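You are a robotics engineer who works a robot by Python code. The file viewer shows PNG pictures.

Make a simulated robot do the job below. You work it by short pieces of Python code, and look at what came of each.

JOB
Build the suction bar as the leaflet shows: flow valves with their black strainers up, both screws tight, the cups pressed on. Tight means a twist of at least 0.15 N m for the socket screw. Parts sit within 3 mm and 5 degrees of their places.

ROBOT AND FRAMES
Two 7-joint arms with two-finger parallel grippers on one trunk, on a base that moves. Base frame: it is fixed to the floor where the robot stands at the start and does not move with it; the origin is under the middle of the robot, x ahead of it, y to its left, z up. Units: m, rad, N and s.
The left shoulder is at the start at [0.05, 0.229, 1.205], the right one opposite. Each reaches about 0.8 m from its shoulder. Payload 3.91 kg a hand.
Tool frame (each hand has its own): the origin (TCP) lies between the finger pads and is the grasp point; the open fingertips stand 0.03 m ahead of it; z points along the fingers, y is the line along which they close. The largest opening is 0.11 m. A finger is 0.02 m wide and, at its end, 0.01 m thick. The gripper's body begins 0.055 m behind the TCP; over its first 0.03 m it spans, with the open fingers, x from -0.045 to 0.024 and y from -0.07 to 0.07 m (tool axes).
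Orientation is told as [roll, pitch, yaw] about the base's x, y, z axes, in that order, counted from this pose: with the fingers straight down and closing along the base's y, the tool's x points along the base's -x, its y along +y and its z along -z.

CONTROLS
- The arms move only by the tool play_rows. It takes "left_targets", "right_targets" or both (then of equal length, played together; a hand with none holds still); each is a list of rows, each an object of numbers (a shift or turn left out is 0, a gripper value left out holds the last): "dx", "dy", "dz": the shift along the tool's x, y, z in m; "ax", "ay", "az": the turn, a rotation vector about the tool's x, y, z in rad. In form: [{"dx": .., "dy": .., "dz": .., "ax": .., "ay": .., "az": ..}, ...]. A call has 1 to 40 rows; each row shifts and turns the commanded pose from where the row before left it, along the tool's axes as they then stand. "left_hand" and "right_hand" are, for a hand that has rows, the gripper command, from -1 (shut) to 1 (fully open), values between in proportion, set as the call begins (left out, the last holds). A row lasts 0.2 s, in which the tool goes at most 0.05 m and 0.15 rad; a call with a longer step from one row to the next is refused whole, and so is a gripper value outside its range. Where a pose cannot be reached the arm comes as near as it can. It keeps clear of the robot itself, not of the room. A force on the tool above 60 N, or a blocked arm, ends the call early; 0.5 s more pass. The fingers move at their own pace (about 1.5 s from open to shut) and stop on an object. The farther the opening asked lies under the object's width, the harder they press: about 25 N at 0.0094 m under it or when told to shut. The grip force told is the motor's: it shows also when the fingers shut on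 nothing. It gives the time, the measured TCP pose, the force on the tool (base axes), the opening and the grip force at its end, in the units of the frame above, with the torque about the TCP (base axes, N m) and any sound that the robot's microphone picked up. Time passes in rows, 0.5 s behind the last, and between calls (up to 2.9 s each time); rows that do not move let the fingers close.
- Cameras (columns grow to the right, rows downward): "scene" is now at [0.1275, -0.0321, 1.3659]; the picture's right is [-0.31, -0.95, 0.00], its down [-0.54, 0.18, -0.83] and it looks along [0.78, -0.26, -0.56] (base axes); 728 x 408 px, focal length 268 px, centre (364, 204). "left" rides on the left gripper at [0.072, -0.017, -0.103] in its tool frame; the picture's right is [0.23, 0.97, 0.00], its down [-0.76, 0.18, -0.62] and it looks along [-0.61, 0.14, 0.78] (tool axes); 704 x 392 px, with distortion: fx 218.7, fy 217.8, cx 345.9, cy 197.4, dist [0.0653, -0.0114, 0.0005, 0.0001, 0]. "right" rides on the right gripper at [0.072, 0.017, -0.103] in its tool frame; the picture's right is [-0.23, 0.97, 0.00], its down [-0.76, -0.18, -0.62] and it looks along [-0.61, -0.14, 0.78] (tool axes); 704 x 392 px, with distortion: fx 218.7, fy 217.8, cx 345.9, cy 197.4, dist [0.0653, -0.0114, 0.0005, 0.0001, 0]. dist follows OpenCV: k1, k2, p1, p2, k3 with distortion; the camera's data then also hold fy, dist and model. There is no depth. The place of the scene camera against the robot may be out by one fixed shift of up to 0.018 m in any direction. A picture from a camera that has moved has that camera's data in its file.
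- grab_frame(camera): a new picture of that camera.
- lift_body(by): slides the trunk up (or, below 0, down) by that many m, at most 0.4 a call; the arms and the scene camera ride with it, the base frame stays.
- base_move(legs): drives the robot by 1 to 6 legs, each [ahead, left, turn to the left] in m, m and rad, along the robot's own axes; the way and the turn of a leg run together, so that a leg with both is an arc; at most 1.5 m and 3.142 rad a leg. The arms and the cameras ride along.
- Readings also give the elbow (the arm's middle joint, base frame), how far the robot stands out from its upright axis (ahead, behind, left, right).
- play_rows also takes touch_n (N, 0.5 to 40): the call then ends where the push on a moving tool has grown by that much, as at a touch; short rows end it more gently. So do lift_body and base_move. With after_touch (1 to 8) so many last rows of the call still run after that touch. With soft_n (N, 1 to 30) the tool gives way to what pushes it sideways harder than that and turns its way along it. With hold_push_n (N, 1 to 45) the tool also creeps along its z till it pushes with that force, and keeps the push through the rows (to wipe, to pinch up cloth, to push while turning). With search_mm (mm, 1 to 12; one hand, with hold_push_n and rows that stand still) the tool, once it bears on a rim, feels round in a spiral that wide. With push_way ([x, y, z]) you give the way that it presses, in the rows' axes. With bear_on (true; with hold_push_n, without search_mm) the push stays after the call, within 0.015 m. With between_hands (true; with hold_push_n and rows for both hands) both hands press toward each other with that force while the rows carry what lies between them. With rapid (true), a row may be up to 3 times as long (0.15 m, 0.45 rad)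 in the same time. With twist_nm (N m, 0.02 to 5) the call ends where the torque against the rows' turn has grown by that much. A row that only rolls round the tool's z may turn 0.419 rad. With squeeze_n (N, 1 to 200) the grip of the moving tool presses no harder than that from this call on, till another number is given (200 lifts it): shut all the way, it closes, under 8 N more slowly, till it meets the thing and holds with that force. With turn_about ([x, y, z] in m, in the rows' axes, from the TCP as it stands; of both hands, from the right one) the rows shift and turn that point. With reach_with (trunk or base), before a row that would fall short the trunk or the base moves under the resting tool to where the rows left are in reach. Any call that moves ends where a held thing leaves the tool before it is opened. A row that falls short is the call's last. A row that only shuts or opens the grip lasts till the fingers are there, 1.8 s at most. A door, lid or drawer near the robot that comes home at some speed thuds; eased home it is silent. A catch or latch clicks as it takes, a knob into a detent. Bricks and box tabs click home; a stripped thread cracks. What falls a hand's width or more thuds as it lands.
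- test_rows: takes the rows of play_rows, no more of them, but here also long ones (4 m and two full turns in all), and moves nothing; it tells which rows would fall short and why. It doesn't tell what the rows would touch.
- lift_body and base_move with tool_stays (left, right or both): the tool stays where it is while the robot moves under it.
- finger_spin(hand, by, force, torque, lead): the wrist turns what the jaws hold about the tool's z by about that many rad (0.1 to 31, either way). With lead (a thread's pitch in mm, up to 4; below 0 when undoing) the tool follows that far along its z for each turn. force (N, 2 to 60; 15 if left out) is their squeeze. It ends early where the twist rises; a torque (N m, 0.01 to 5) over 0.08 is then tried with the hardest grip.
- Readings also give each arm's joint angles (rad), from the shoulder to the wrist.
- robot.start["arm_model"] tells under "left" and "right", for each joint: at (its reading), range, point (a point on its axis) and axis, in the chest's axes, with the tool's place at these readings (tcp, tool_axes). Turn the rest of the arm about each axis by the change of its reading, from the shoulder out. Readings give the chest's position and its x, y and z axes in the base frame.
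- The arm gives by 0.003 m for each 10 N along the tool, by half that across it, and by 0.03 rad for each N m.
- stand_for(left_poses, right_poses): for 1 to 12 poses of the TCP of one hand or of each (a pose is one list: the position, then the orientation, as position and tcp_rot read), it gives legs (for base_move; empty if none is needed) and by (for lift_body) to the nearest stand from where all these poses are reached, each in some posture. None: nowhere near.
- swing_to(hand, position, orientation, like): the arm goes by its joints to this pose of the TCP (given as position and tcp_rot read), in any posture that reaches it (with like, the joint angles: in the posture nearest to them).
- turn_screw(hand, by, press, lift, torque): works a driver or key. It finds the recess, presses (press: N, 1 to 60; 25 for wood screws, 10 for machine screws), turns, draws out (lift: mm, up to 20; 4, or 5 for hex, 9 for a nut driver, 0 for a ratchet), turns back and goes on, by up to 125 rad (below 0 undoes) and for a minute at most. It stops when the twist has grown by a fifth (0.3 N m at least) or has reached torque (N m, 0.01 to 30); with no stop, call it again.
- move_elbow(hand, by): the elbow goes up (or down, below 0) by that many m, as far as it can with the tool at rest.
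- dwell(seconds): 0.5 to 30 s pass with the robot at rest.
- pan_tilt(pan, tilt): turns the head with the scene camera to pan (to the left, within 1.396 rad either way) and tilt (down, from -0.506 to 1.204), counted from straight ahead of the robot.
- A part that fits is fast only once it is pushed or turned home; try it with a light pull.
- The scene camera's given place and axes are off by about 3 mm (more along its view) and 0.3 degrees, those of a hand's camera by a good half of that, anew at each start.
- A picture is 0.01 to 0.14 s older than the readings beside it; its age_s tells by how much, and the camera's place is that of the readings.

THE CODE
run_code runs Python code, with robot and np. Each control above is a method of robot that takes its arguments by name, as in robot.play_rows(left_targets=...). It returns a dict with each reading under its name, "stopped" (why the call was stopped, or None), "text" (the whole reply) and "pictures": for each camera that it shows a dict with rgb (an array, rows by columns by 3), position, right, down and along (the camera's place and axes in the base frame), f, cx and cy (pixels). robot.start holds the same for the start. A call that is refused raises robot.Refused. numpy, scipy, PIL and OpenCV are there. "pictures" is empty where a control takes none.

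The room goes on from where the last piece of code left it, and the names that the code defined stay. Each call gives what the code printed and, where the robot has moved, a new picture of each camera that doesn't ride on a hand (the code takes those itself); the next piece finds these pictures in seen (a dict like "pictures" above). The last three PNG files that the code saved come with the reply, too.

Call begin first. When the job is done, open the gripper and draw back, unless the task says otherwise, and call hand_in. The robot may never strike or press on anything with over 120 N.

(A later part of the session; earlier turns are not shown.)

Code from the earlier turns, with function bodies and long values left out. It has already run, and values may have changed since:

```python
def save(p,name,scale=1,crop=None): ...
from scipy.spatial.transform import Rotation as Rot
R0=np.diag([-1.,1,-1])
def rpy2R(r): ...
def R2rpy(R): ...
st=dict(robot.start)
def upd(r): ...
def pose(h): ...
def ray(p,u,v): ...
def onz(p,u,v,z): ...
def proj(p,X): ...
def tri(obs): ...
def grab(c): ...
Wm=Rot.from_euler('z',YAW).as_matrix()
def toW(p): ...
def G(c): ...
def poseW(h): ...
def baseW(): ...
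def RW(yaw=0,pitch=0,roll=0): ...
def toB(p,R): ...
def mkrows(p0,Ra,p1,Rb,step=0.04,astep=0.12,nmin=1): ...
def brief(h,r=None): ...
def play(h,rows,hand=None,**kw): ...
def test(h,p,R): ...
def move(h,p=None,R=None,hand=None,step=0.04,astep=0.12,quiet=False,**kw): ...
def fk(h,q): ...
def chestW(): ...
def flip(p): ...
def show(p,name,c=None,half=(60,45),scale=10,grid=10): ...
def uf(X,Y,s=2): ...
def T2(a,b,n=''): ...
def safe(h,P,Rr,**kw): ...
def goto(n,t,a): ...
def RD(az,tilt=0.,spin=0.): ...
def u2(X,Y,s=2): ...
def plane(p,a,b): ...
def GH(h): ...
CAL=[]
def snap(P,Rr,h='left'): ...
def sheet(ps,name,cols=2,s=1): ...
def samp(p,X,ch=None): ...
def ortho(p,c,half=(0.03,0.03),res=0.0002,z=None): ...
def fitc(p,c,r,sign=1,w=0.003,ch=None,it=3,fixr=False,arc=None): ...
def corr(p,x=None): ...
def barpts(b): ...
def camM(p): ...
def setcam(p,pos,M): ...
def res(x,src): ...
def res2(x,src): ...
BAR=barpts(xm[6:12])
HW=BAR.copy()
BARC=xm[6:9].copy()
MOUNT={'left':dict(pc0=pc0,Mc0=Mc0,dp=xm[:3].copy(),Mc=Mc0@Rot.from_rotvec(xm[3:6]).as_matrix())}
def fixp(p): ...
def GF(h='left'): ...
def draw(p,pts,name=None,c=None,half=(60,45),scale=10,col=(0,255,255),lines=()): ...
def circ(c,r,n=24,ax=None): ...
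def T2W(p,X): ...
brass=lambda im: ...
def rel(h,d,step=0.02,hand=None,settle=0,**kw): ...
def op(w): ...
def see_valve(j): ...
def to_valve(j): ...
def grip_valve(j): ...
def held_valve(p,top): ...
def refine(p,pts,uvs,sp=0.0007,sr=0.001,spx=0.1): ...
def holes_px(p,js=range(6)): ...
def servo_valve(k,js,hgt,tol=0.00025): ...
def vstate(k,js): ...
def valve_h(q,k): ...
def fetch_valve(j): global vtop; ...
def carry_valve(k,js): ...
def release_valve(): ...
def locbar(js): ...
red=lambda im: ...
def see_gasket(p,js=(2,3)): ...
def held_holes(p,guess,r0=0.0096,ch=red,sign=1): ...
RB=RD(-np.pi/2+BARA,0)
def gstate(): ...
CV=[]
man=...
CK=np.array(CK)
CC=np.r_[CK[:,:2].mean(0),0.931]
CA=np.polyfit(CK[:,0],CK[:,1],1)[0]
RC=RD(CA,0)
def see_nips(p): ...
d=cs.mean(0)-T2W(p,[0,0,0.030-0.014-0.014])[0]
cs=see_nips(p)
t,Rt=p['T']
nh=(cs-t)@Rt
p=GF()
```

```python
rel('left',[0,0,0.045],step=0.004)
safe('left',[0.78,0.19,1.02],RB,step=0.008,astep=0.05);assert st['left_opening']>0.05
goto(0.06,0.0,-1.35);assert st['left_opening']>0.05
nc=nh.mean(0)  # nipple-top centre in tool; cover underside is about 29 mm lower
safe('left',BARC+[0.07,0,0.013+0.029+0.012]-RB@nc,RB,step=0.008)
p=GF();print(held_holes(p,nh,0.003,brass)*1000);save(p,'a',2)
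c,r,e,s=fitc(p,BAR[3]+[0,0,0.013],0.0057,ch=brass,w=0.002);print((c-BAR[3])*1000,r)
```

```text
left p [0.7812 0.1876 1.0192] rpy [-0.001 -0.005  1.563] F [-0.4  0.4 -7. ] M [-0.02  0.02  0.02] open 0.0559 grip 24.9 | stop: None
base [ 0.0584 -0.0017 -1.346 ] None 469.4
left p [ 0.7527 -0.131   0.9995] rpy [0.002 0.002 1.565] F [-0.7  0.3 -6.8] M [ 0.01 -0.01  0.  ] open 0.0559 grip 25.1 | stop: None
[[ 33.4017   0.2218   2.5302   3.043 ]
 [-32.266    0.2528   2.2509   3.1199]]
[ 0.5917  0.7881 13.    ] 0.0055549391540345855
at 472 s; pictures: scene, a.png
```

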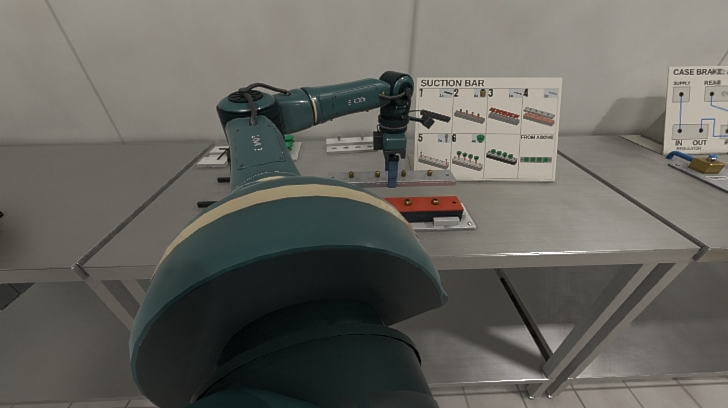

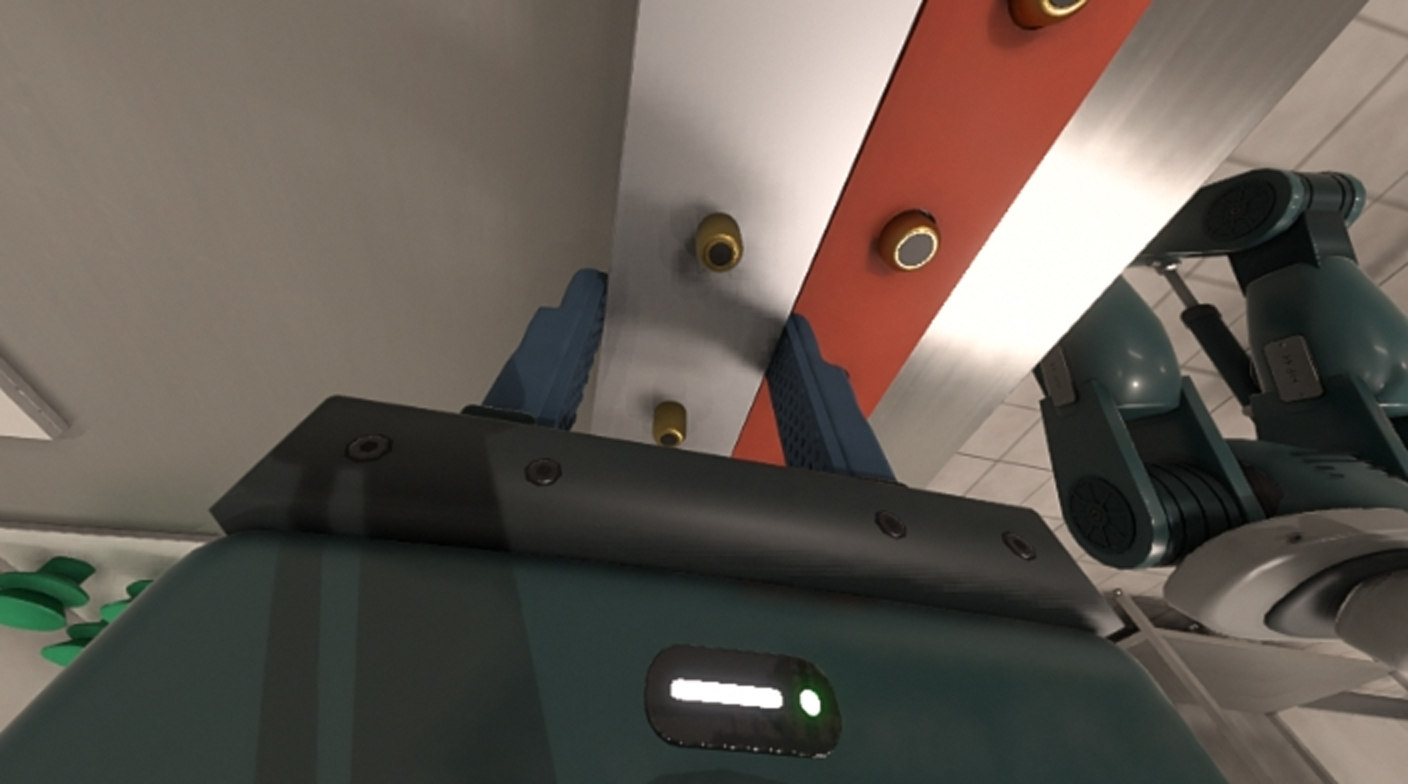

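```python
def turnW(h,rv,settle=1):
    _,Ra=poseW(h);a=Ra.T@np.array(rv,float);return play(h,[dict(ax=float(a[0]),ay=float(a[1]),az=float(a[2]))]+[{}]*settle)
def rerr(h,Rt): return Rot.from_matrix(Rt@poseW(h)[1].T).as_rotvec()
t,Rt=p['T'];cen=t+Rt@nc-np.r_[(c-BAR[3])[:2],0]*0.7
turnW('left',rerr('left',RB)+[0,0,-0.001])
rel('left',np.r_[(BARC-cen)[:2],0],step=0.006);brief('left')
offs=[]
for k in range(5):
    rel('left',[0,0,-0.0016]);p=GF();o_=T2W(p,nc)[0]-BARC;offs.append(o_);print((o_*1000).round(2),rerr('left',RB))
print(np.mean(offs,0)*1000);show(G('scene'),'b',BARC+[0,-0.08,0],(50,30),12)
```

```text
left p [ 0.6832 -0.1317  1.0007] rpy [ 0.001 -0.007  1.558] F [-0.3  0.2 -7.5] M [0.02 0.01 0.02] open 0.0559 grip 25.5 | stop: None
[ 0.44 -0.74 53.79] [-0.007  -0.0009  0.0036]
[ 0.43  0.14 50.52] [-0.007  -0.0009  0.0036]
[ 0.32 -0.65 49.99] [-0.007  -0.0009  0.0036]
[ 0.54 -0.51 47.5 ] [-0.007  -0.0009  0.0036]
[ 1.4  -0.75 46.46] [-0.007  -0.0009  0.0036]
[ 0.6297 -0.5017 49.6507]
b origin 378 175 scale 12
at 479 s; pictures: scene, b.png
```

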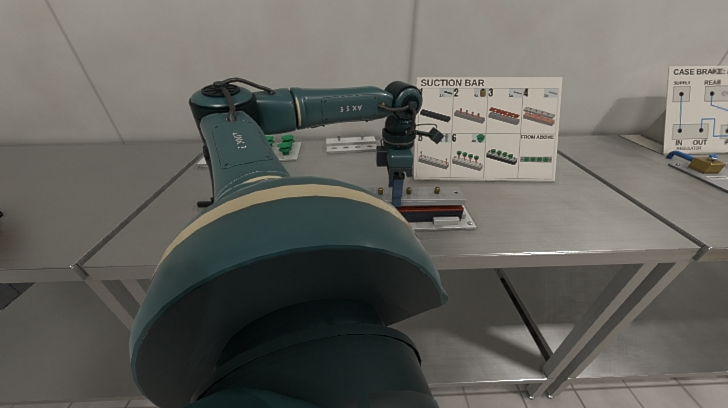

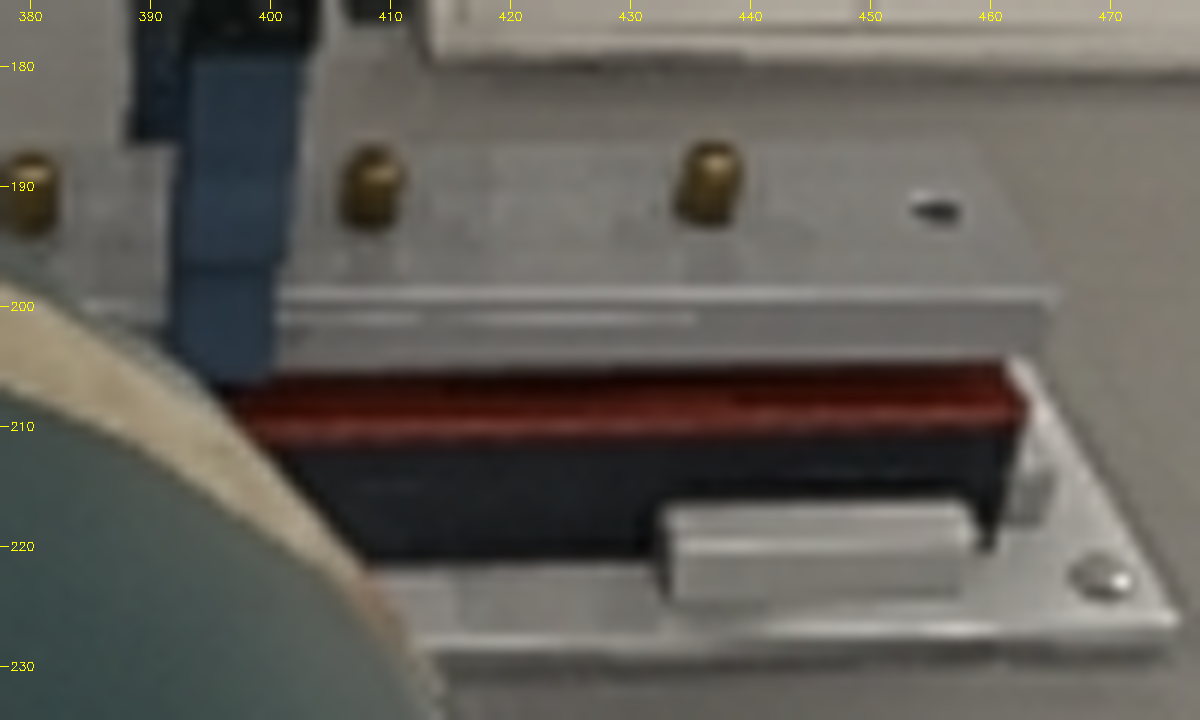

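```python
RCt=RB@Rot.from_euler('y',-0.004).as_matrix();print(Rot.from_matrix(RCt@R0.T).as_euler('xyz'),(RCt@(nh[0]-nh[1]))/0.066)
for k in range(4):
    e=rerr('left',RCt);print(e)
    if np.abs(e).max()<0.003: break
    turnW('left',e*0.6,2)
offs=[]
for k in range(3):
    rel('left',[0,0.0002,-0.0008] if k<2 else [0,0,0.0008]);p=GF();o_=T2W(p,nc)[0]-BARC;offs.append(o_);print((o_*1000).round(2),rerr('left',RCt))
```

```text
[ 0.     -0.004   1.5616] [-0.0105 -0.9999 -0.0082]
[-0.003  -0.001   0.0036]
[-0.003  -0.001   0.0036]
[ 0.005   0.006  -0.0054]
[ 0.0049 -0.0071  0.0056]
[ 0.6  -0.75 45.92] [-0.004   0.003  -0.0034]
[-0.02 -0.02 45.46] [-0.004   0.003  -0.0034]
[-0.45 -0.14 45.5 ] [-0.005   0.003  -0.0034]
at 483 s; pictures: scene
```

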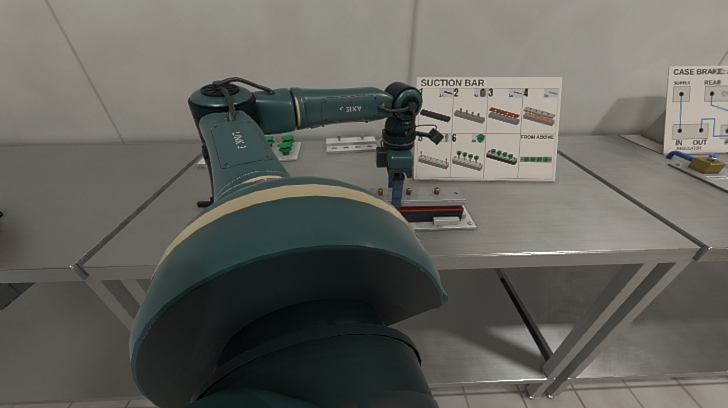

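```python
RCt=RB@Rot.from_euler('y',0.004).as_matrix();print((RCt@(nh[0]-nh[1]))/0.066)
e=rerr('left',RCt);print(e);turnW('left',[e[0]*0.8,0,0],2);print(rerr('left',RCt))
p=GF();print((T2W(p,nc)[0]-BARC)*1000,(p['T'][1]@(nh[0]-nh[1]))/0.066)
r=rel('left',[0,0,-0.016],step=0.001,touch_n=4);brief('left')
p=GF();print((T2W(p,nc)[0]-BARC)*1000,held_holes(p,nh,0.003,brass)*1000);show(G('scene'),'b',BARC+[0,-0.08,0],(50,30),12)
```

```text
[-0.0105 -0.9999 -0.0002]
[-0.013   0.0031 -0.0034]
[ 0.001   0.002  -0.0004]
[ 0.9317  0.0372 44.9087] [-0.0087 -0.9999  0.0012]
left p [ 0.6831 -0.1315  0.9778] rpy [-0.001  0.005  1.562] F [-0.3 -0.7 -5.1] M [-0.01  0.06  0.  ] open 0.0559 grip 24.7 | stop: stopped in row 16 (left hand): the force on the tool changed by as much as was asked; the commanded pose now lies on the row's line, as far along as the tool got
[ 0.6058  0.9138 33.0161] [[ 33.3728   0.1723   2.5298   2.9876]
 [-32.2568   0.2831   2.2513   3.0612]]
b origin 378 175 scale 12
at 487 s; pictures: scene, b.png
```

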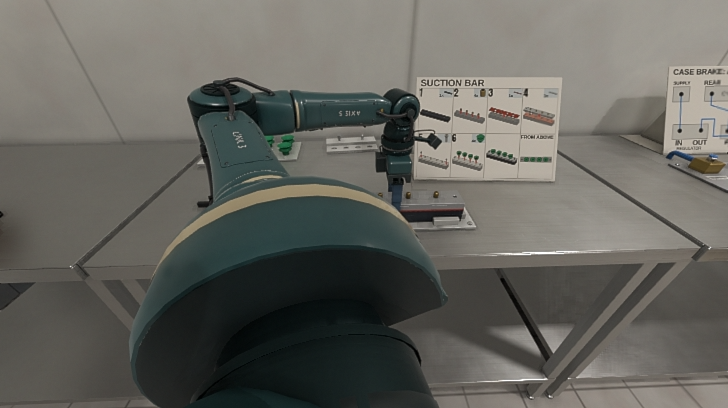

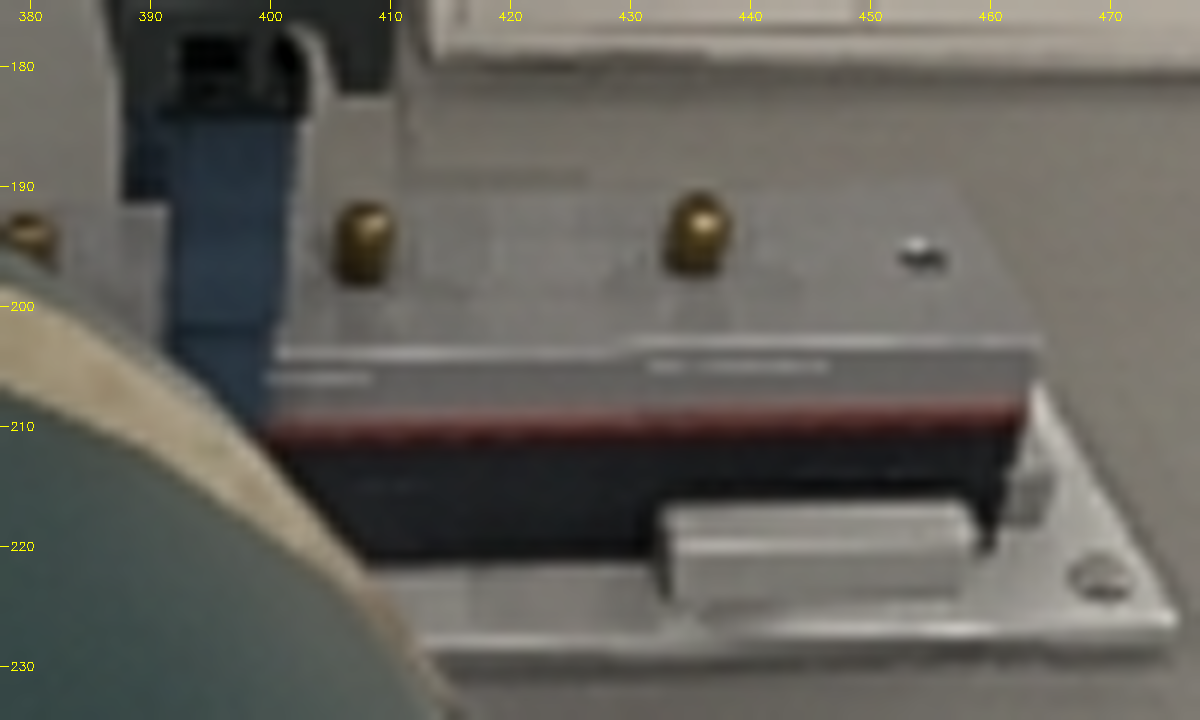

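```python
for k in range(3):
    rel('left',[0,0,-0.001],settle=3);brief('left');print((T2W(GF(),nc)[0]-BARC)*1000)
    if st['left_ft_force'][2]>0: break
play('left',[{}]*4,hand=op(0.075));brief('left')
rel('left',[0,0,0.05],step=0.01)
safe('left',[0.63,-0.133,1.05],RD(0,0.55),hand=1)
p=GF();save(p,'a',2)
ZC=BARC[2]+0.0185
for j in(0,5): c,r,e,s=fitc(p,np.r_[BAR[j][:2],ZC],0.0046,w=0.002);print((c-BAR[j])*1000,r)
for j in(1,2,3,4): c,r,e,s=fitc(p,np.r_[BAR[j][:2],ZC+0.014],0.003,ch=brass,w=0.002);print((c-BAR[j])*1000,r)
```

```text
left p [ 0.6831 -0.1315  0.9778] rpy [-0.001  0.005  1.562] F [-1.   0.7 -3.1] M [ 0.09  0.1  -0.02] open 0.0559 grip 24.9 | stop: None
[ 0.598   0.9141 32.9575]
left p [ 0.6831 -0.1315  0.9778] rpy [-0.001  0.005  1.562] F [0.  0.2 0. ] M [ 0.07  0.09 -0.01] open 0.0559 grip 25.2 | stop: None
[ 0.598   0.9141 32.9575]
left p [ 0.6831 -0.1315  0.9778] rpy [-0.001  0.005  1.562] F [0.4 0.1 0.1] M [ 0.02  0.11 -0.04] open 0.0559 grip 24.6 | stop: None
[ 0.5983  0.9129 32.9566]
left p [ 0.6825 -0.1322  0.978 ] rpy [-0.001  0.005  1.562] F [ 0.3 -0.2 -0.6] M [-0.01 -0.    0.04] open 0.0749 grip 0.0 | stop: None
left p [ 0.6303 -0.1349  1.0492] rpy [ 0.009  0.56  -3.138] F [-0.2  0.   0.3] M [-0.02  0.05  0.  ] open 0.1102 grip 0.0 | stop: None
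[-0.4902  0.235  18.5   ] 0.004596586919947138
[ 0.2051 -0.722  18.5   ] 0.004589825267966499
[-0.4445  0.2502 32.5   ] 0.0029984097603353377
[-0.3089 -0.0353 32.5   ] 0.002987337810561975
[-0.3175 -0.2822 32.5   ] 0.003014257737180835
[ 0.0724 -0.7392 32.5   ] 0.0029920152473073554
at 497 s; pictures: scene, a.png
```

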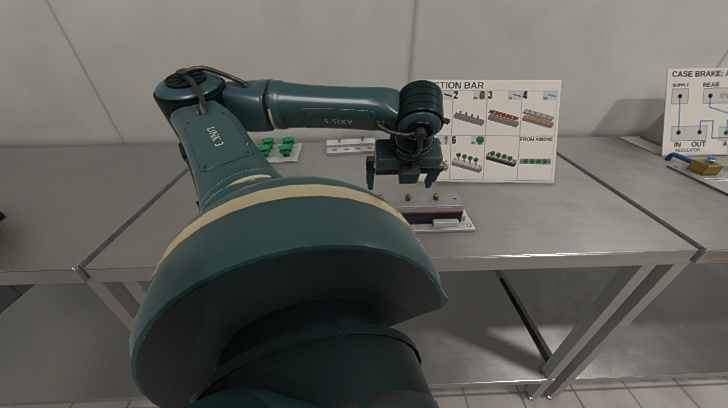

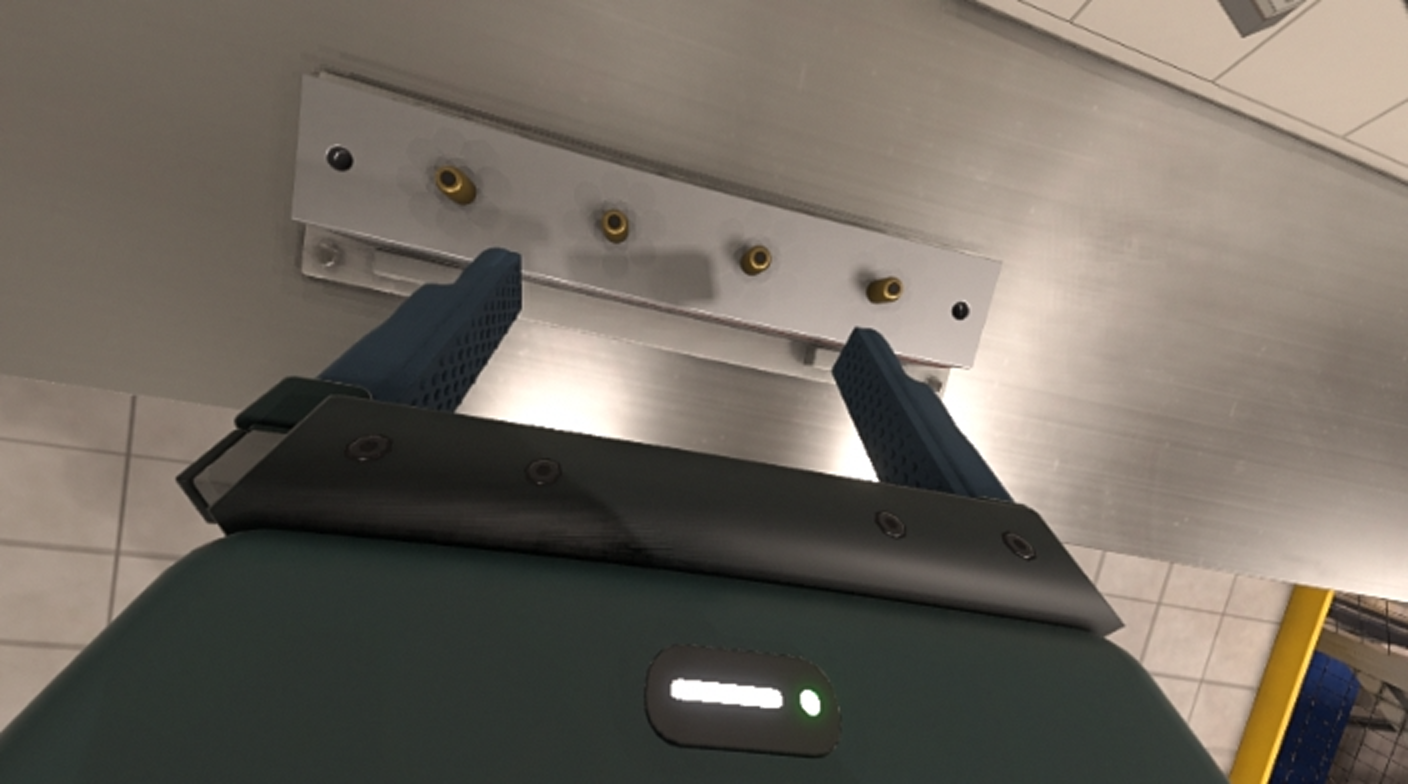

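```python
CL=np.array([np.r_[BAR[j][:2],ZC+(0 if j in(0,5) else 0.0145)] for j in range(6)])
def cover_px(p,js=range(6)):
    out={}
    for j in js:
        uv=proj(p,CL[j])[0]
        if not(12<uv[0]<690 and 10<uv[1]<230): continue
        if j in(0,5): r0=0.0046;c,r,e,s=fitc(p,CL[j],r0,w=0.0025,it=4)
        else: r0=0.003;c,r,e,s=fitc(p,CL[j],r0,ch=brass,w=0.002,it=4)
        if e<0.00015 and abs(r-r0)<0.00035 and np.linalg.norm(c-CL[j])<0.003: out[j]=proj(p,c)[0]
    return out
views=[p]
Rv=RD(0,0.3);pc=MOUNT['left']['pc0']+MOUNT['left']['dp']
for j in(0,5):
    safe('left',CL[j]+[0,0,0.15]-Rv@pc,Rv,quiet=True);q=GF();views.append(q);show(q,'ab'[j>0],CL[j],(20,15),20)
for P,Rr in(([0.68,-0.133,1.04],RD(0,0.1)),([0.68,-0.08,1.06],RD(-1.57,0.5)),([0.66,-0.133,1.04],RD(-0.5,0.3))):
    safe('left',P,Rr,quiet=True);views.append(GF())
obs=[cover_px(v) for v in views];print([list(o) for o in obs])
for j in range(6):
    X,e=tri([(v,*o[j]) for v,o in zip(views,obs) if j in o]);print(j,(X-BAR[j])*1000,e)
```

```text
a origin 314 95 scale 20
b origin 310 93 scale 20
[[0, 2, 3, 4, 5], [0, 1, 2, 3, 4], [3], [0, 1, 2, 3], [], [3, 5]]
0 [-0.666   0.9069 16.4277] [0.0008, 0.0006, 0.0013]
1 [-0.9059  0.0633 29.4411] [0.0005, 0.0005]
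2 [-0.0517 -0.6137 30.5863] [0.0008, 0.0001, 0.0008]
3 [ 0.5465 -1.516  31.0625] [0.001, 0.0009, 0.0011, 0.0007, 0.0009]
4 [ 0.1212 -1.3076 31.3551] [0.0002, 0.0002]
5 [ 1.492  -5.7298 12.6487] [0.0005, 0.0005]
at 508 s; pictures: scene, a.png, b.png
```

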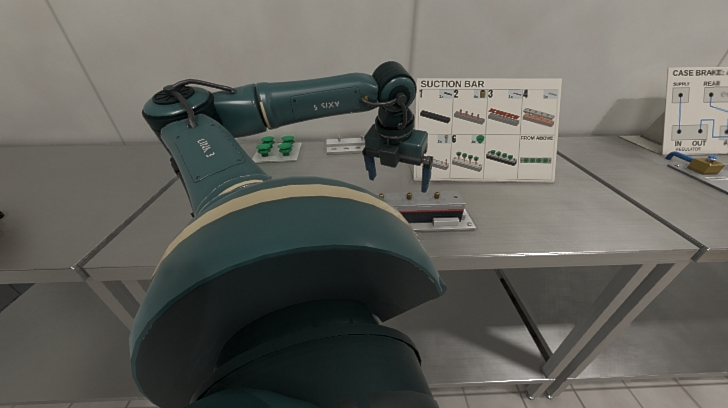

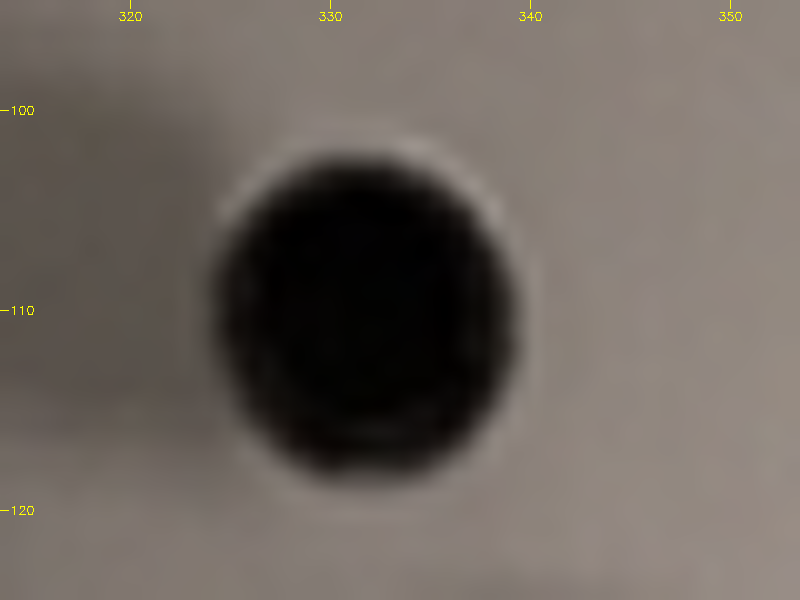

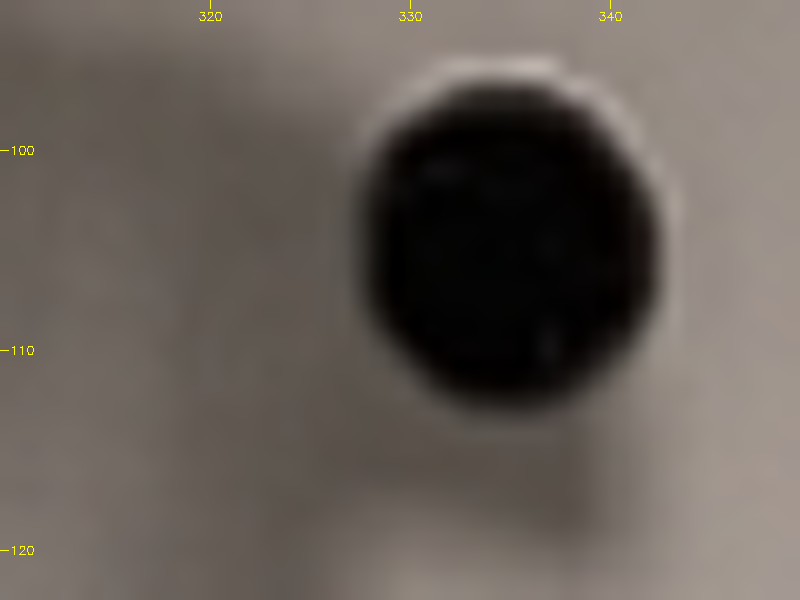

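```python
def GF(h='left',settle=True):
    if settle: upd(robot.dwell(seconds=0.5))
    return fixp(GH(h))
views=[views[0]]
for j in(0,5):
    safe('left',CL[j]+[0,0,0.15]-Rv@pc,Rv,quiet=True);q=GF();views.append(q);show(q,'ab'[j>0],CL[j],(20,15),20)
for P,Rr in(([0.68,-0.133,1.04],RD(0,0.1)),([0.68,-0.08,1.06],RD(-1.57,0.5)),([0.66,-0.133,1.04],RD(-0.5,0.3))):
    safe('left',P,Rr,quiet=True);views.append(GF())
obs=[cover_px(v) for v in views];print([list(o) for o in obs])
for j in range(6):
    X,e=tri([(v,*o[j]) for v,o in zip(views,obs) if j in o]);print(j,(X-BAR[j])*1000,e)
```

```text
a origin 308 91 scale 20
b origin 311 97 scale 20
[[0, 2, 3, 4, 5], [0, 2], [3, 5], [], [1, 2], [0, 3, 4, 5]]
0 [-1.3006 -1.6466 19.5337] [0.0012, 0.0003, 0.0011]
Traceback (most recent call last):
  File "code81", line 12, in <module>
    X,e=tri([(v,*o[j]) for v,o in zip(views,obs) if j in o]);print(j,(X-BAR[j])*1000,e)
        ~~~^^^^^^^^^^^^^^^^^^^^^^^^^^^^^^^^^^^^^^^^^^^^^^^^^
  File "code2", line 35, in tri
    X=np.linalg.solve(A,b)
numpy.linalg.LinAlgError: Singular matrix
at 521 s; pictures: scene, a.png, b.png
```

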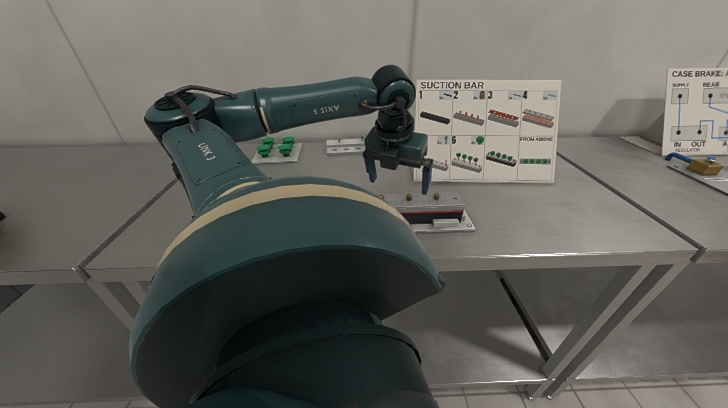

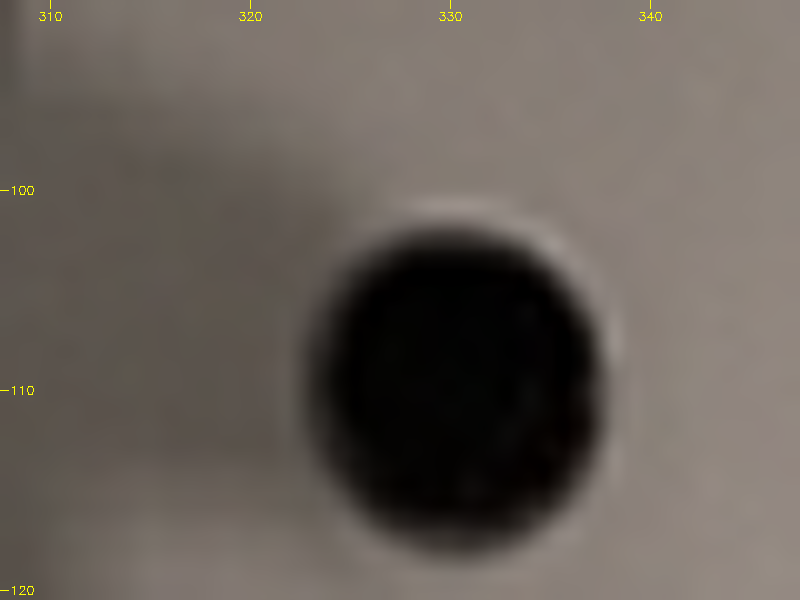

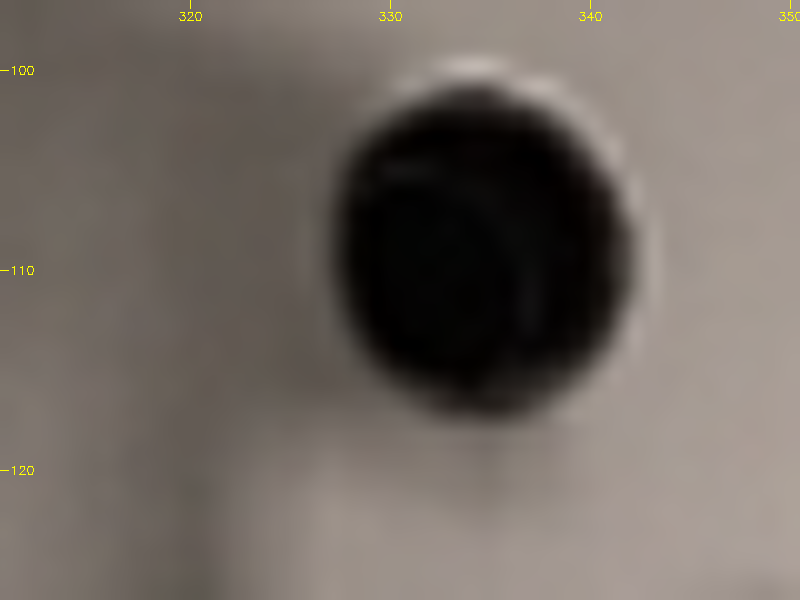

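```python
for v in views: print('tips',T2W(v,[[0,-0.06,0.03],[0,0.06,0.03]]).round(4).tolist())
safe('left',[0.63,-0.133,1.05],RD(0,0.55))
p2=GF()
save(np.vstack([ortho(v,[BARC[0],BARC[1],ZC],(0.05,0.19),0.00027) for v in(views[0],p2)]),'a')
for v in(views[0],p2):
    print([((fitc(v,CL[j],0.0046,w=0.004,it=5) if j in(0,5) else fitc(v,CL[j],0.003,ch=brass,w=0.003,it=5))[0]-CL[j])[:2].round(4).tolist() for j in range(6)])
```

```text
tips [[0.6463, -0.0746, 1.0239], [0.6463, -0.1946, 1.0248]]
tips [[0.6547, 0.0548, 0.9622], [0.6548, -0.0652, 0.9619]]
tips [[0.6546, -0.2329, 0.96], [0.655, -0.3529, 0.9604]]
tips [[0.6819, -0.0731, 1.011], [0.6818, -0.1931, 1.0107]]
tips [[0.7408, -0.0956, 1.034], [0.6208, -0.096, 1.0338]]
tips [[0.6956, -0.0851, 1.0102], [0.6375, -0.1901, 1.0108]]
left p [ 0.6323 -0.1343  1.0507] rpy [-0.002  0.552  3.139] F [-0.5 -0.2  0. ] M [-0.01  0.02 -0.02] open 0.1099 grip 0.0 | stop: None
[[-0.0005, 0.0002], [-0.0006, 0.0], [-0.0004, -0.0001], [-0.0004, -0.0002], [-0.0, -0.0005], [0.0002, -0.0007]]
[[-0.0, -0.0025], [0.0001, -0.0026], [0.0007, -0.0023], [0.0012, -0.0021], [0.002, -0.0019], [0.0026, -0.0019]]
at 523 s; pictures: scene, a.png
```

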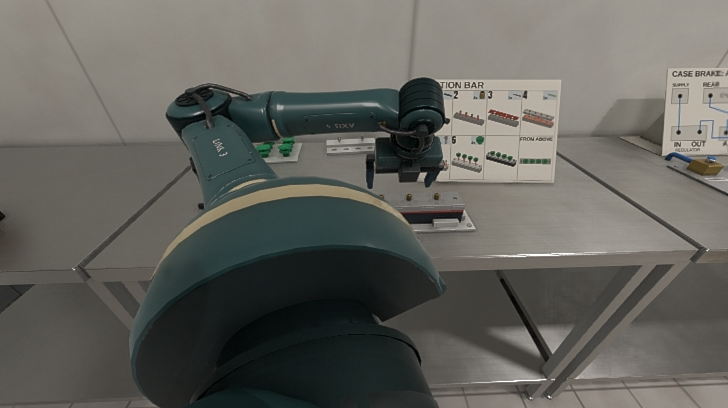

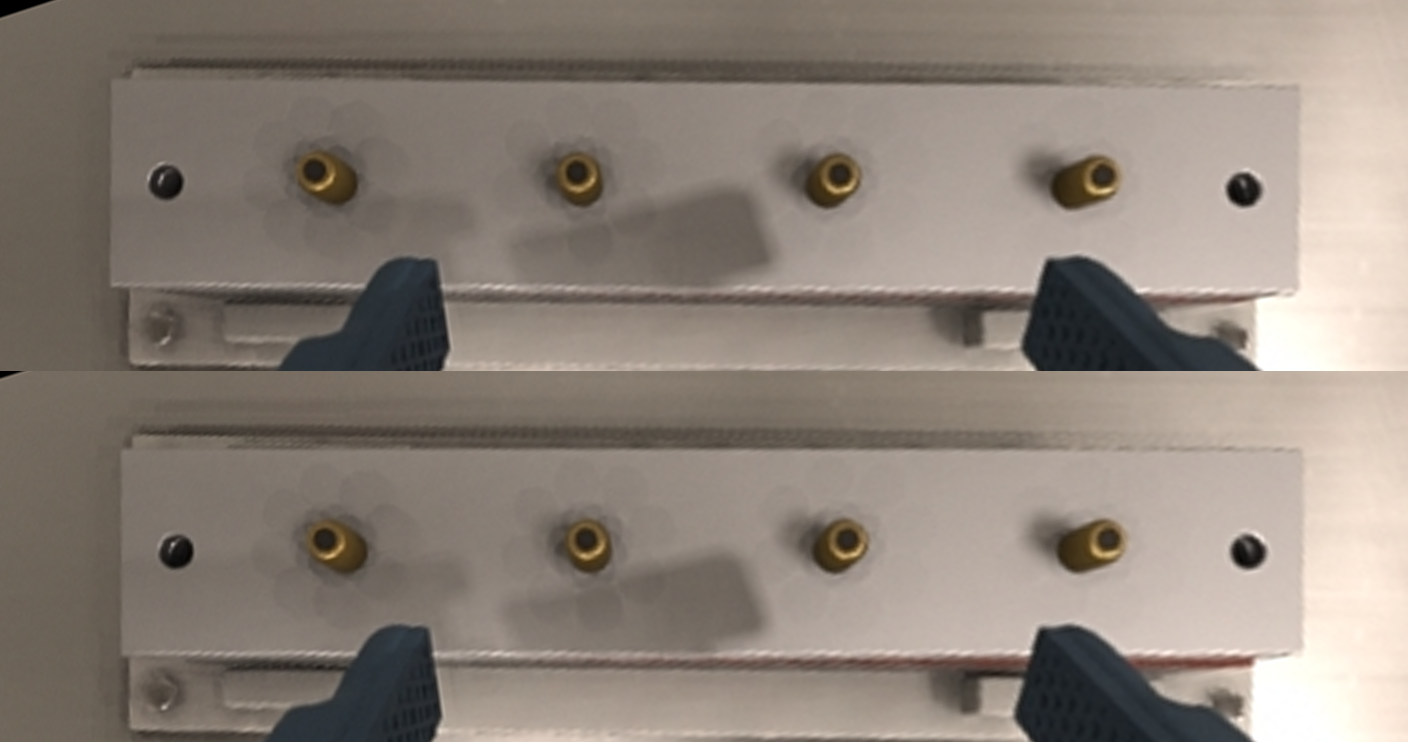

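```python
def downhole(j,name,hh=0.175,Rv=RD(0,0.3)):
    p0,_=poseW('left');tgt=CL[j]+[0,0,hh]-Rv@pc
    assert (tgt+Rv@[0,0,0.03])[2]>0.984
    safe('left',tgt,Rv,quiet=True);q=GF();c,r,e,s=fitc(q,CL[j],0.0046,w=0.004,it=5)
    rel('left',np.r_[(c-q['position'])[:2],0]);q=GF()
    im=np.mean([np.asarray(grab('left')['rgb'],float) for _ in range(8)],0)
    c,r,e,s=fitc(q,CL[j],0.0046,w=0.004,it=5);print('cover hole',((c-BAR[j])*1000).round(2),'cam offset',((q['position']-c)*1000).round(1))
    q2=dict(q);q2['rgb']=np.clip(im*6,0,255)
    return ortho(q2,c,(0.007,0.007),0.00002),q,c
a,qa,ca=downhole(0,'a');b,qb,cb=downhole(5,'b');save(np.hstack([a,b]),'a')
```

```text
cover hole [-1.43 -2.51 18.5 ] cam offset [ -0.    0.5 177.2]
cover hole [ 2.62 -2.28 18.5 ] cam offset [ -0.   -0.1 174. ]
at 529 s; pictures: scene, a.png
```

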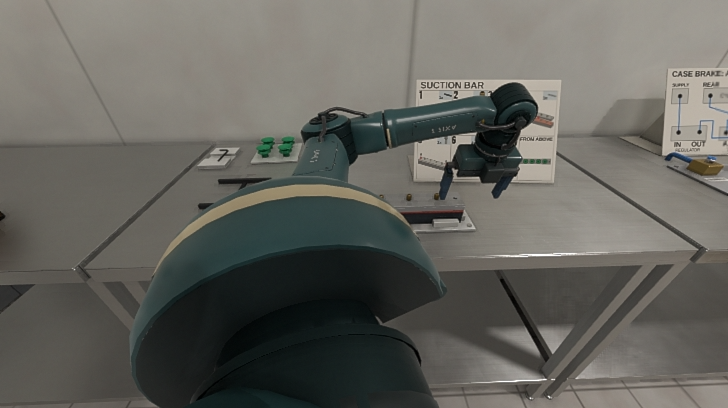

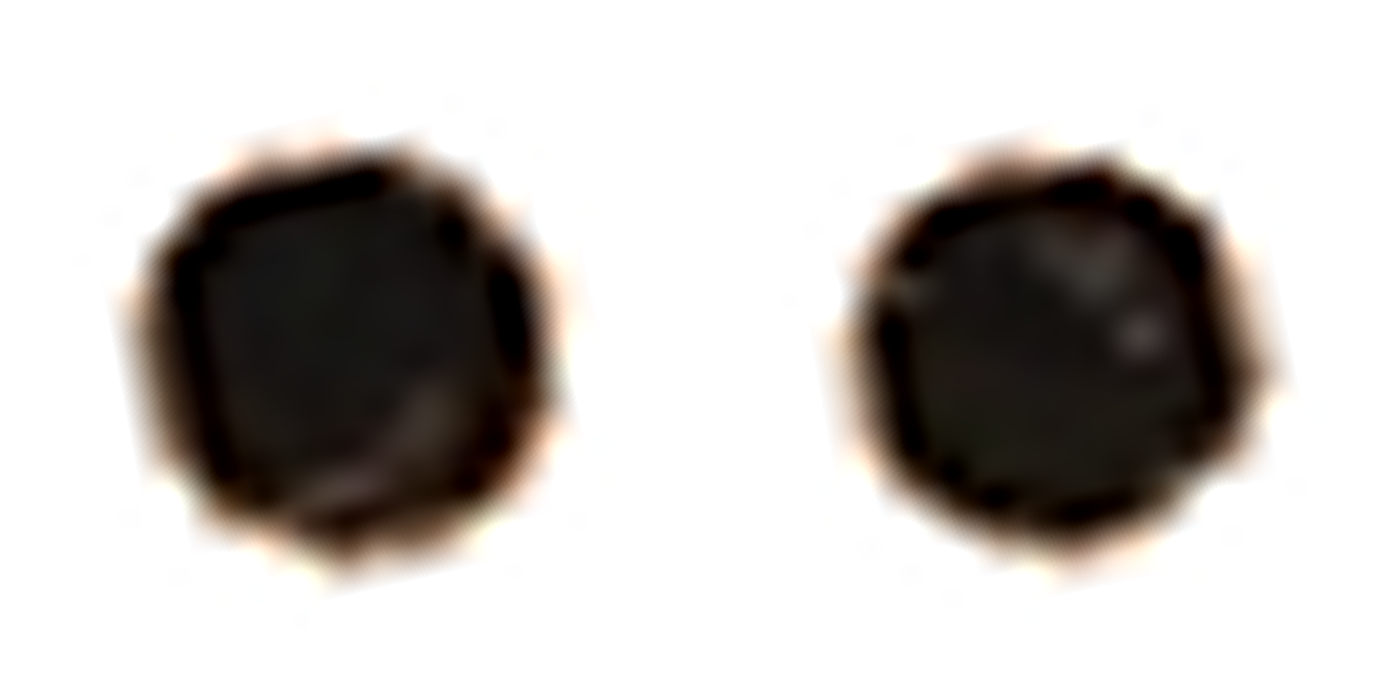

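```python
v=fixp(CAL[1]);ob=holes_px(v);v=refine(v,[HW[j] for j in ob],list(ob.values()))
u=(BAR[0]-BAR[5])/0.29;w_=np.array([u[1],-u[0],0])
rect=lambda z,l=0.16,w=0.028:[np.r_[BARC[:2],z]+a*l*u+b*w*w_ for a,b in((1,1),(1,-1),(-1,-1),(-1,1),(1,1))]
draw(v,[],'a',BAR[0],(60,55),8,lines=[rect(BARC[2])])
draw(v,[],'b',BAR[5],(60,55),8,lines=[rect(BARC[2])])
```

```text
a origin 132 20 scale 8
b origin 433 96 scale 8
at 529 s; pictures: a.png, b.png
```

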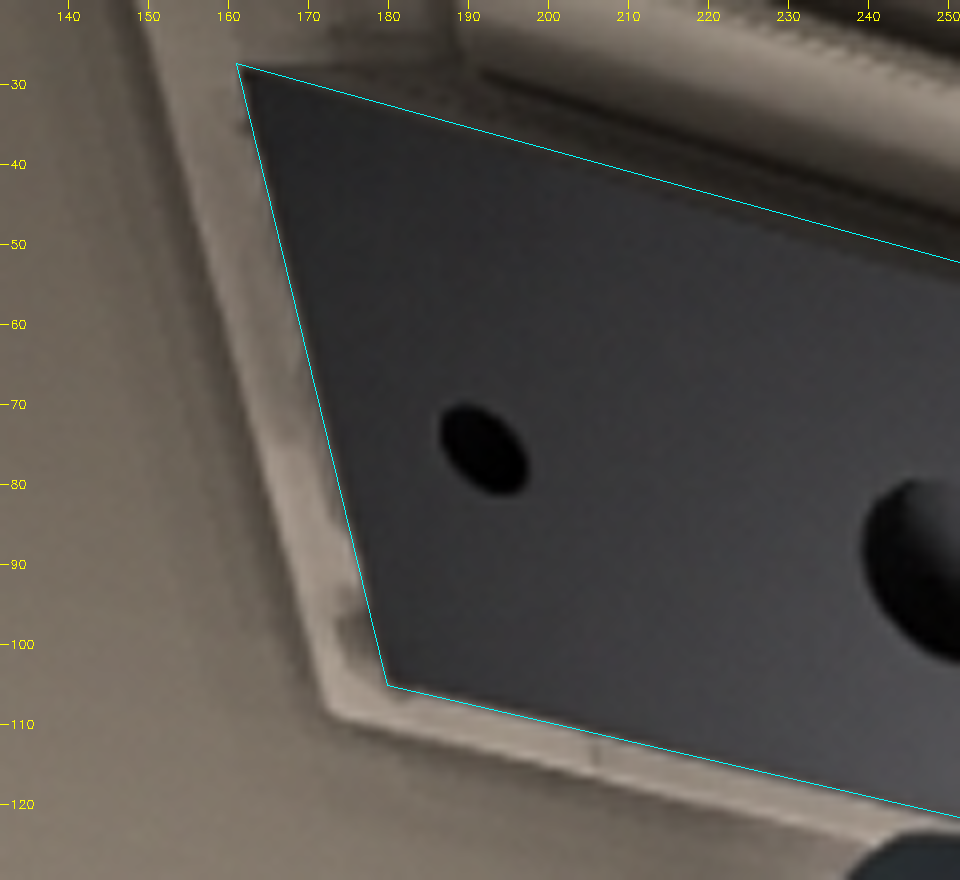

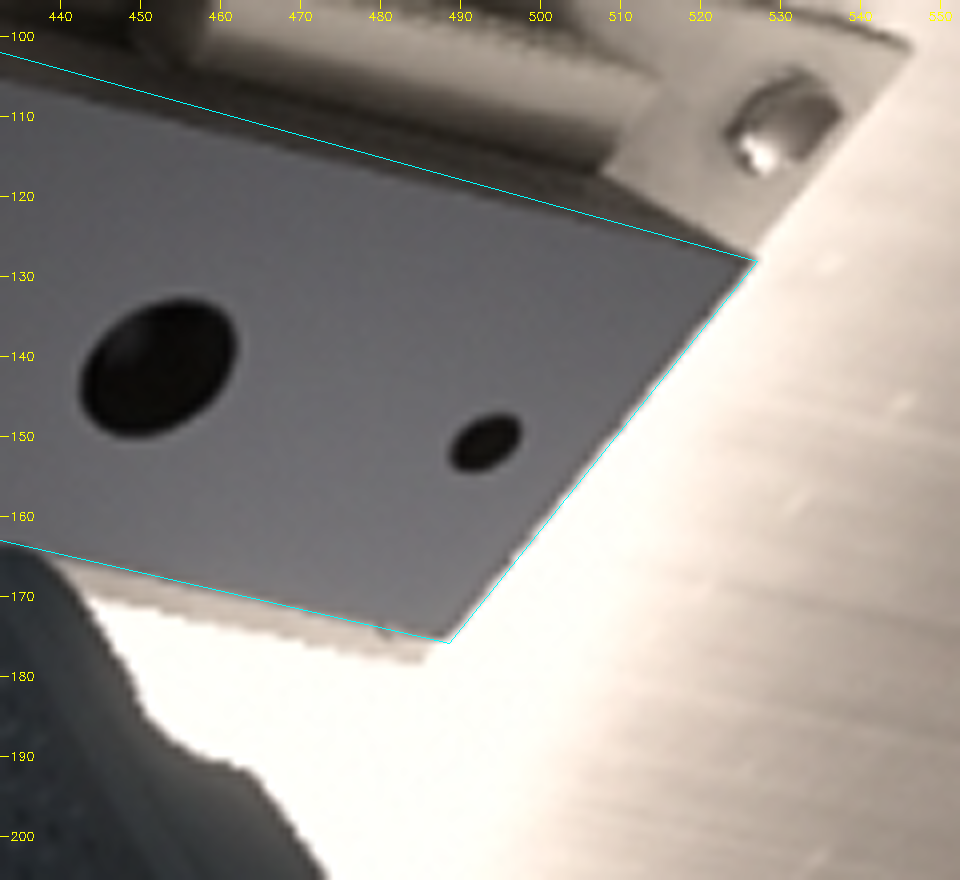

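```python
safe('left',[0.68,-0.30,1.04],RD(-0.7,0.1),hand=-1)
goto(0.06,-0.08,-1.35)
E=BARC-u*(0.1595+0.01+0.012)
safe('left',np.r_[E[:2],1.03],RB);safe('left',np.r_[E[:2],1.0],RB)
rel('left',[0,0,0.966-poseW('left')[0][2]],step=0.003,touch_n=4);brief('left')
rel('left',u*0.006,step=0.002,touch_n=4)
for k in range(14):
    rel('left',u*0.0008,settle=3);F=Wm.T@st['left_ft_force'];p=GF(settle=False)
    print(k,round(((p['T'][0]-BARC)@u+0.01+0.1595)*1000,2),F.round(1))
    if F[1]<-13: break
save(p,'a',2)
```

```text
left p [ 0.6792 -0.3007  1.0395] rpy [-0.003  0.105  2.435] F [ 0.2 -0.   0.4] M [ 0.03  0.   -0.01] open 0.0 grip 19.4 | stop: None
base [ 0.0613 -0.08   -1.343 ] None 532.6
left p [ 0.6806 -0.3136  1.0305] rpy [-0.001  0.005  1.562] F [ 1.  -0.8  0.6] M [0.02 0.01 0.  ] open 0.0 grip 20.0 | stop: None
left p [ 0.6809 -0.3147  0.9994] rpy [-0.003 -0.005  1.563] F [-0.2 -0.9  0.2] M [-0.01 -0.01  0.01] open 0.0 grip 19.4 | stop: None
left p [ 0.6809 -0.3151  0.9665] rpy [-0.003 -0.005  1.563] F [ 1.1  0.2 -0.5] M [-0.02  0.02 -0.03] open 0.0 grip 19.6 | stop: None
0 -5.84 [0.1 0.  0.9]
1 -4.48 [-0.4 -0.7 -0.1]
2 -4.32 [-0.4 -1.2  0.2]
3 -2.74 [-0.7 -0.9  0.7]
4 -2.5 [-0.3 -0.8  0.6]
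5 -2.46 [-0.7 -3.  -0.6]
6 -2.44 [-0.7 -3.4  0.1]
7 -1.71 [-1.  -5.3  0.4]
8 -1.47 [-0.2 -4.3  0. ]
9 -1.56 [ 1.1 -6.4  1.4]
10 -1.56 [-0.3 -7.   1.8]
11 -0.77 [ 0.5 -7.2  2.9]
12 0.66 [ 0.7 -6.5  1.5]
13 1.0 [-0.5 -8.7 -0.2]
at 552 s; pictures: scene, a.png
```

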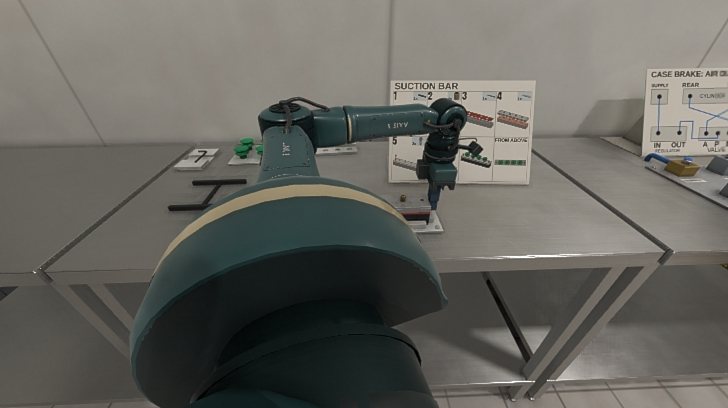

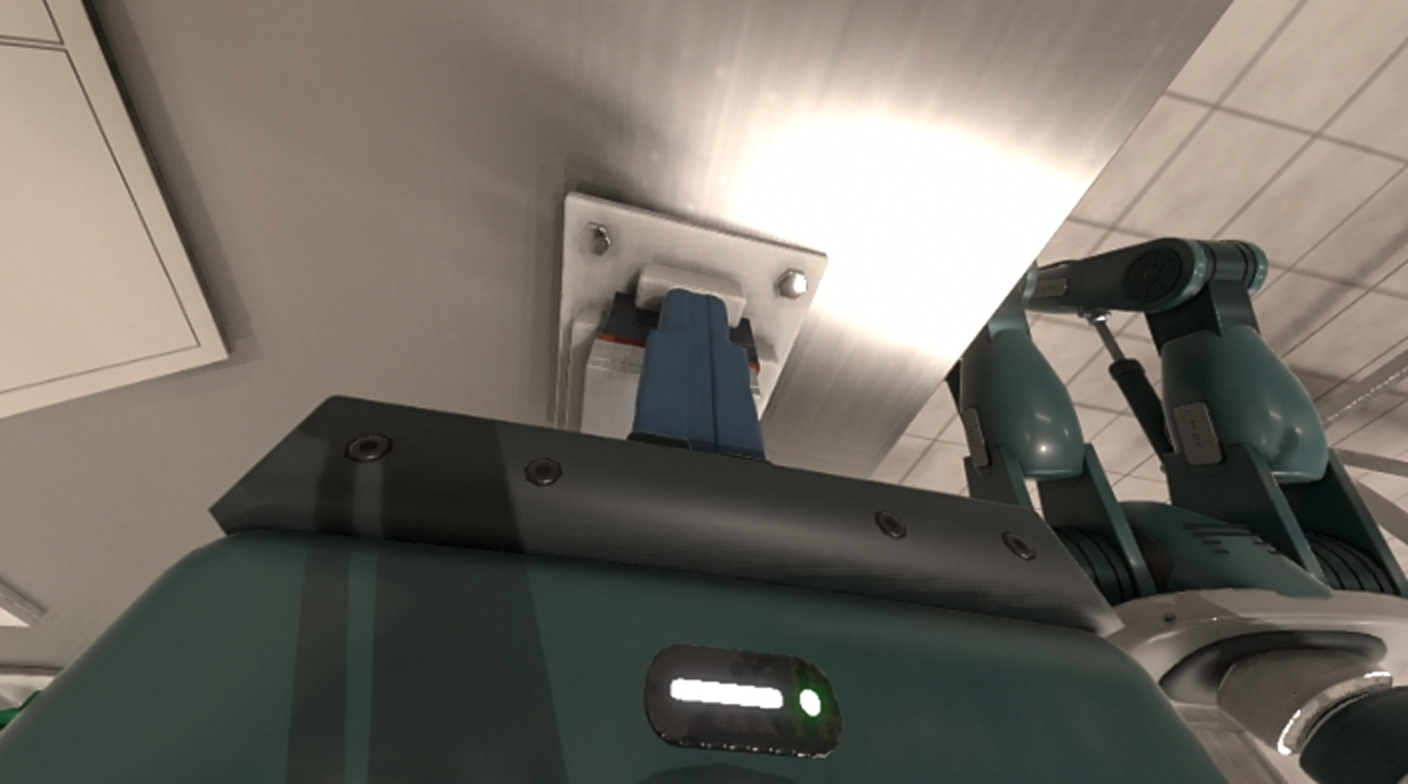

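```python
for k in range(6):
    rel('left',u*0.0007,settle=3);F=Wm.T@st['left_ft_force'];p=GF(settle=False)
    print(k,round(((p['T'][0]-BARC)@u+0.01+0.1595)*1000,2),F.round(1))
    if F[1]<-14: break
rel('left',-u*0.012,step=0.003);rel('left',[0,0,0.06],step=0.015)
a,qa,ca=downhole(5,'a');b,qb,cb=downhole(0,'b');save(np.hstack([b,a]),'a')
```

```text
0 0.92 [ 0.4 -9.4  2.1]
1 1.19 [  0.1 -11.4   1.2]
2 1.23 [  1.1 -13.1  -0.8]
3 0.6 [  0.4 -14.6   0.7]
cover hole [ 1.81  1.42 18.5 ] cam offset [  0.1  -0.1 174.6]
NOT MOVED: left hand would fall short: row 8 (row 8: joint 2, 6 at its end (1 is at the shoulder); short by 0.01 m and 0.0 rad; another posture of the arm reaches the last pose; with reach_with the robot looks for a place from which the rows are in reach)
Traceback (most recent call last):
  File "code86", line 7, in <module>
    a,qa,ca=downhole(5,'a');b,qb,cb=downhole(0,'b');save(np.hstack([b,a]),'a')
                                    ~~~~~~~~^^^^^^^
  File "code83", line 5, in downhole
    safe('left',tgt,Rv,quiet=True);q=GF();c,r,e,s=fitc(q,CL[j],0.0046,w=0.004,it=5)
    ~~~~^^^^^^^^^^^^^^^^^^^^^^^^^^
  File "code21", line 5, in safe
    print('NOT MOVED:',t); raise RuntimeError('short')
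                           ^^^^^^^^^^^^^^^^^^^^^^^^^^^
RuntimeError: short
at 563 s; pictures: scene
```

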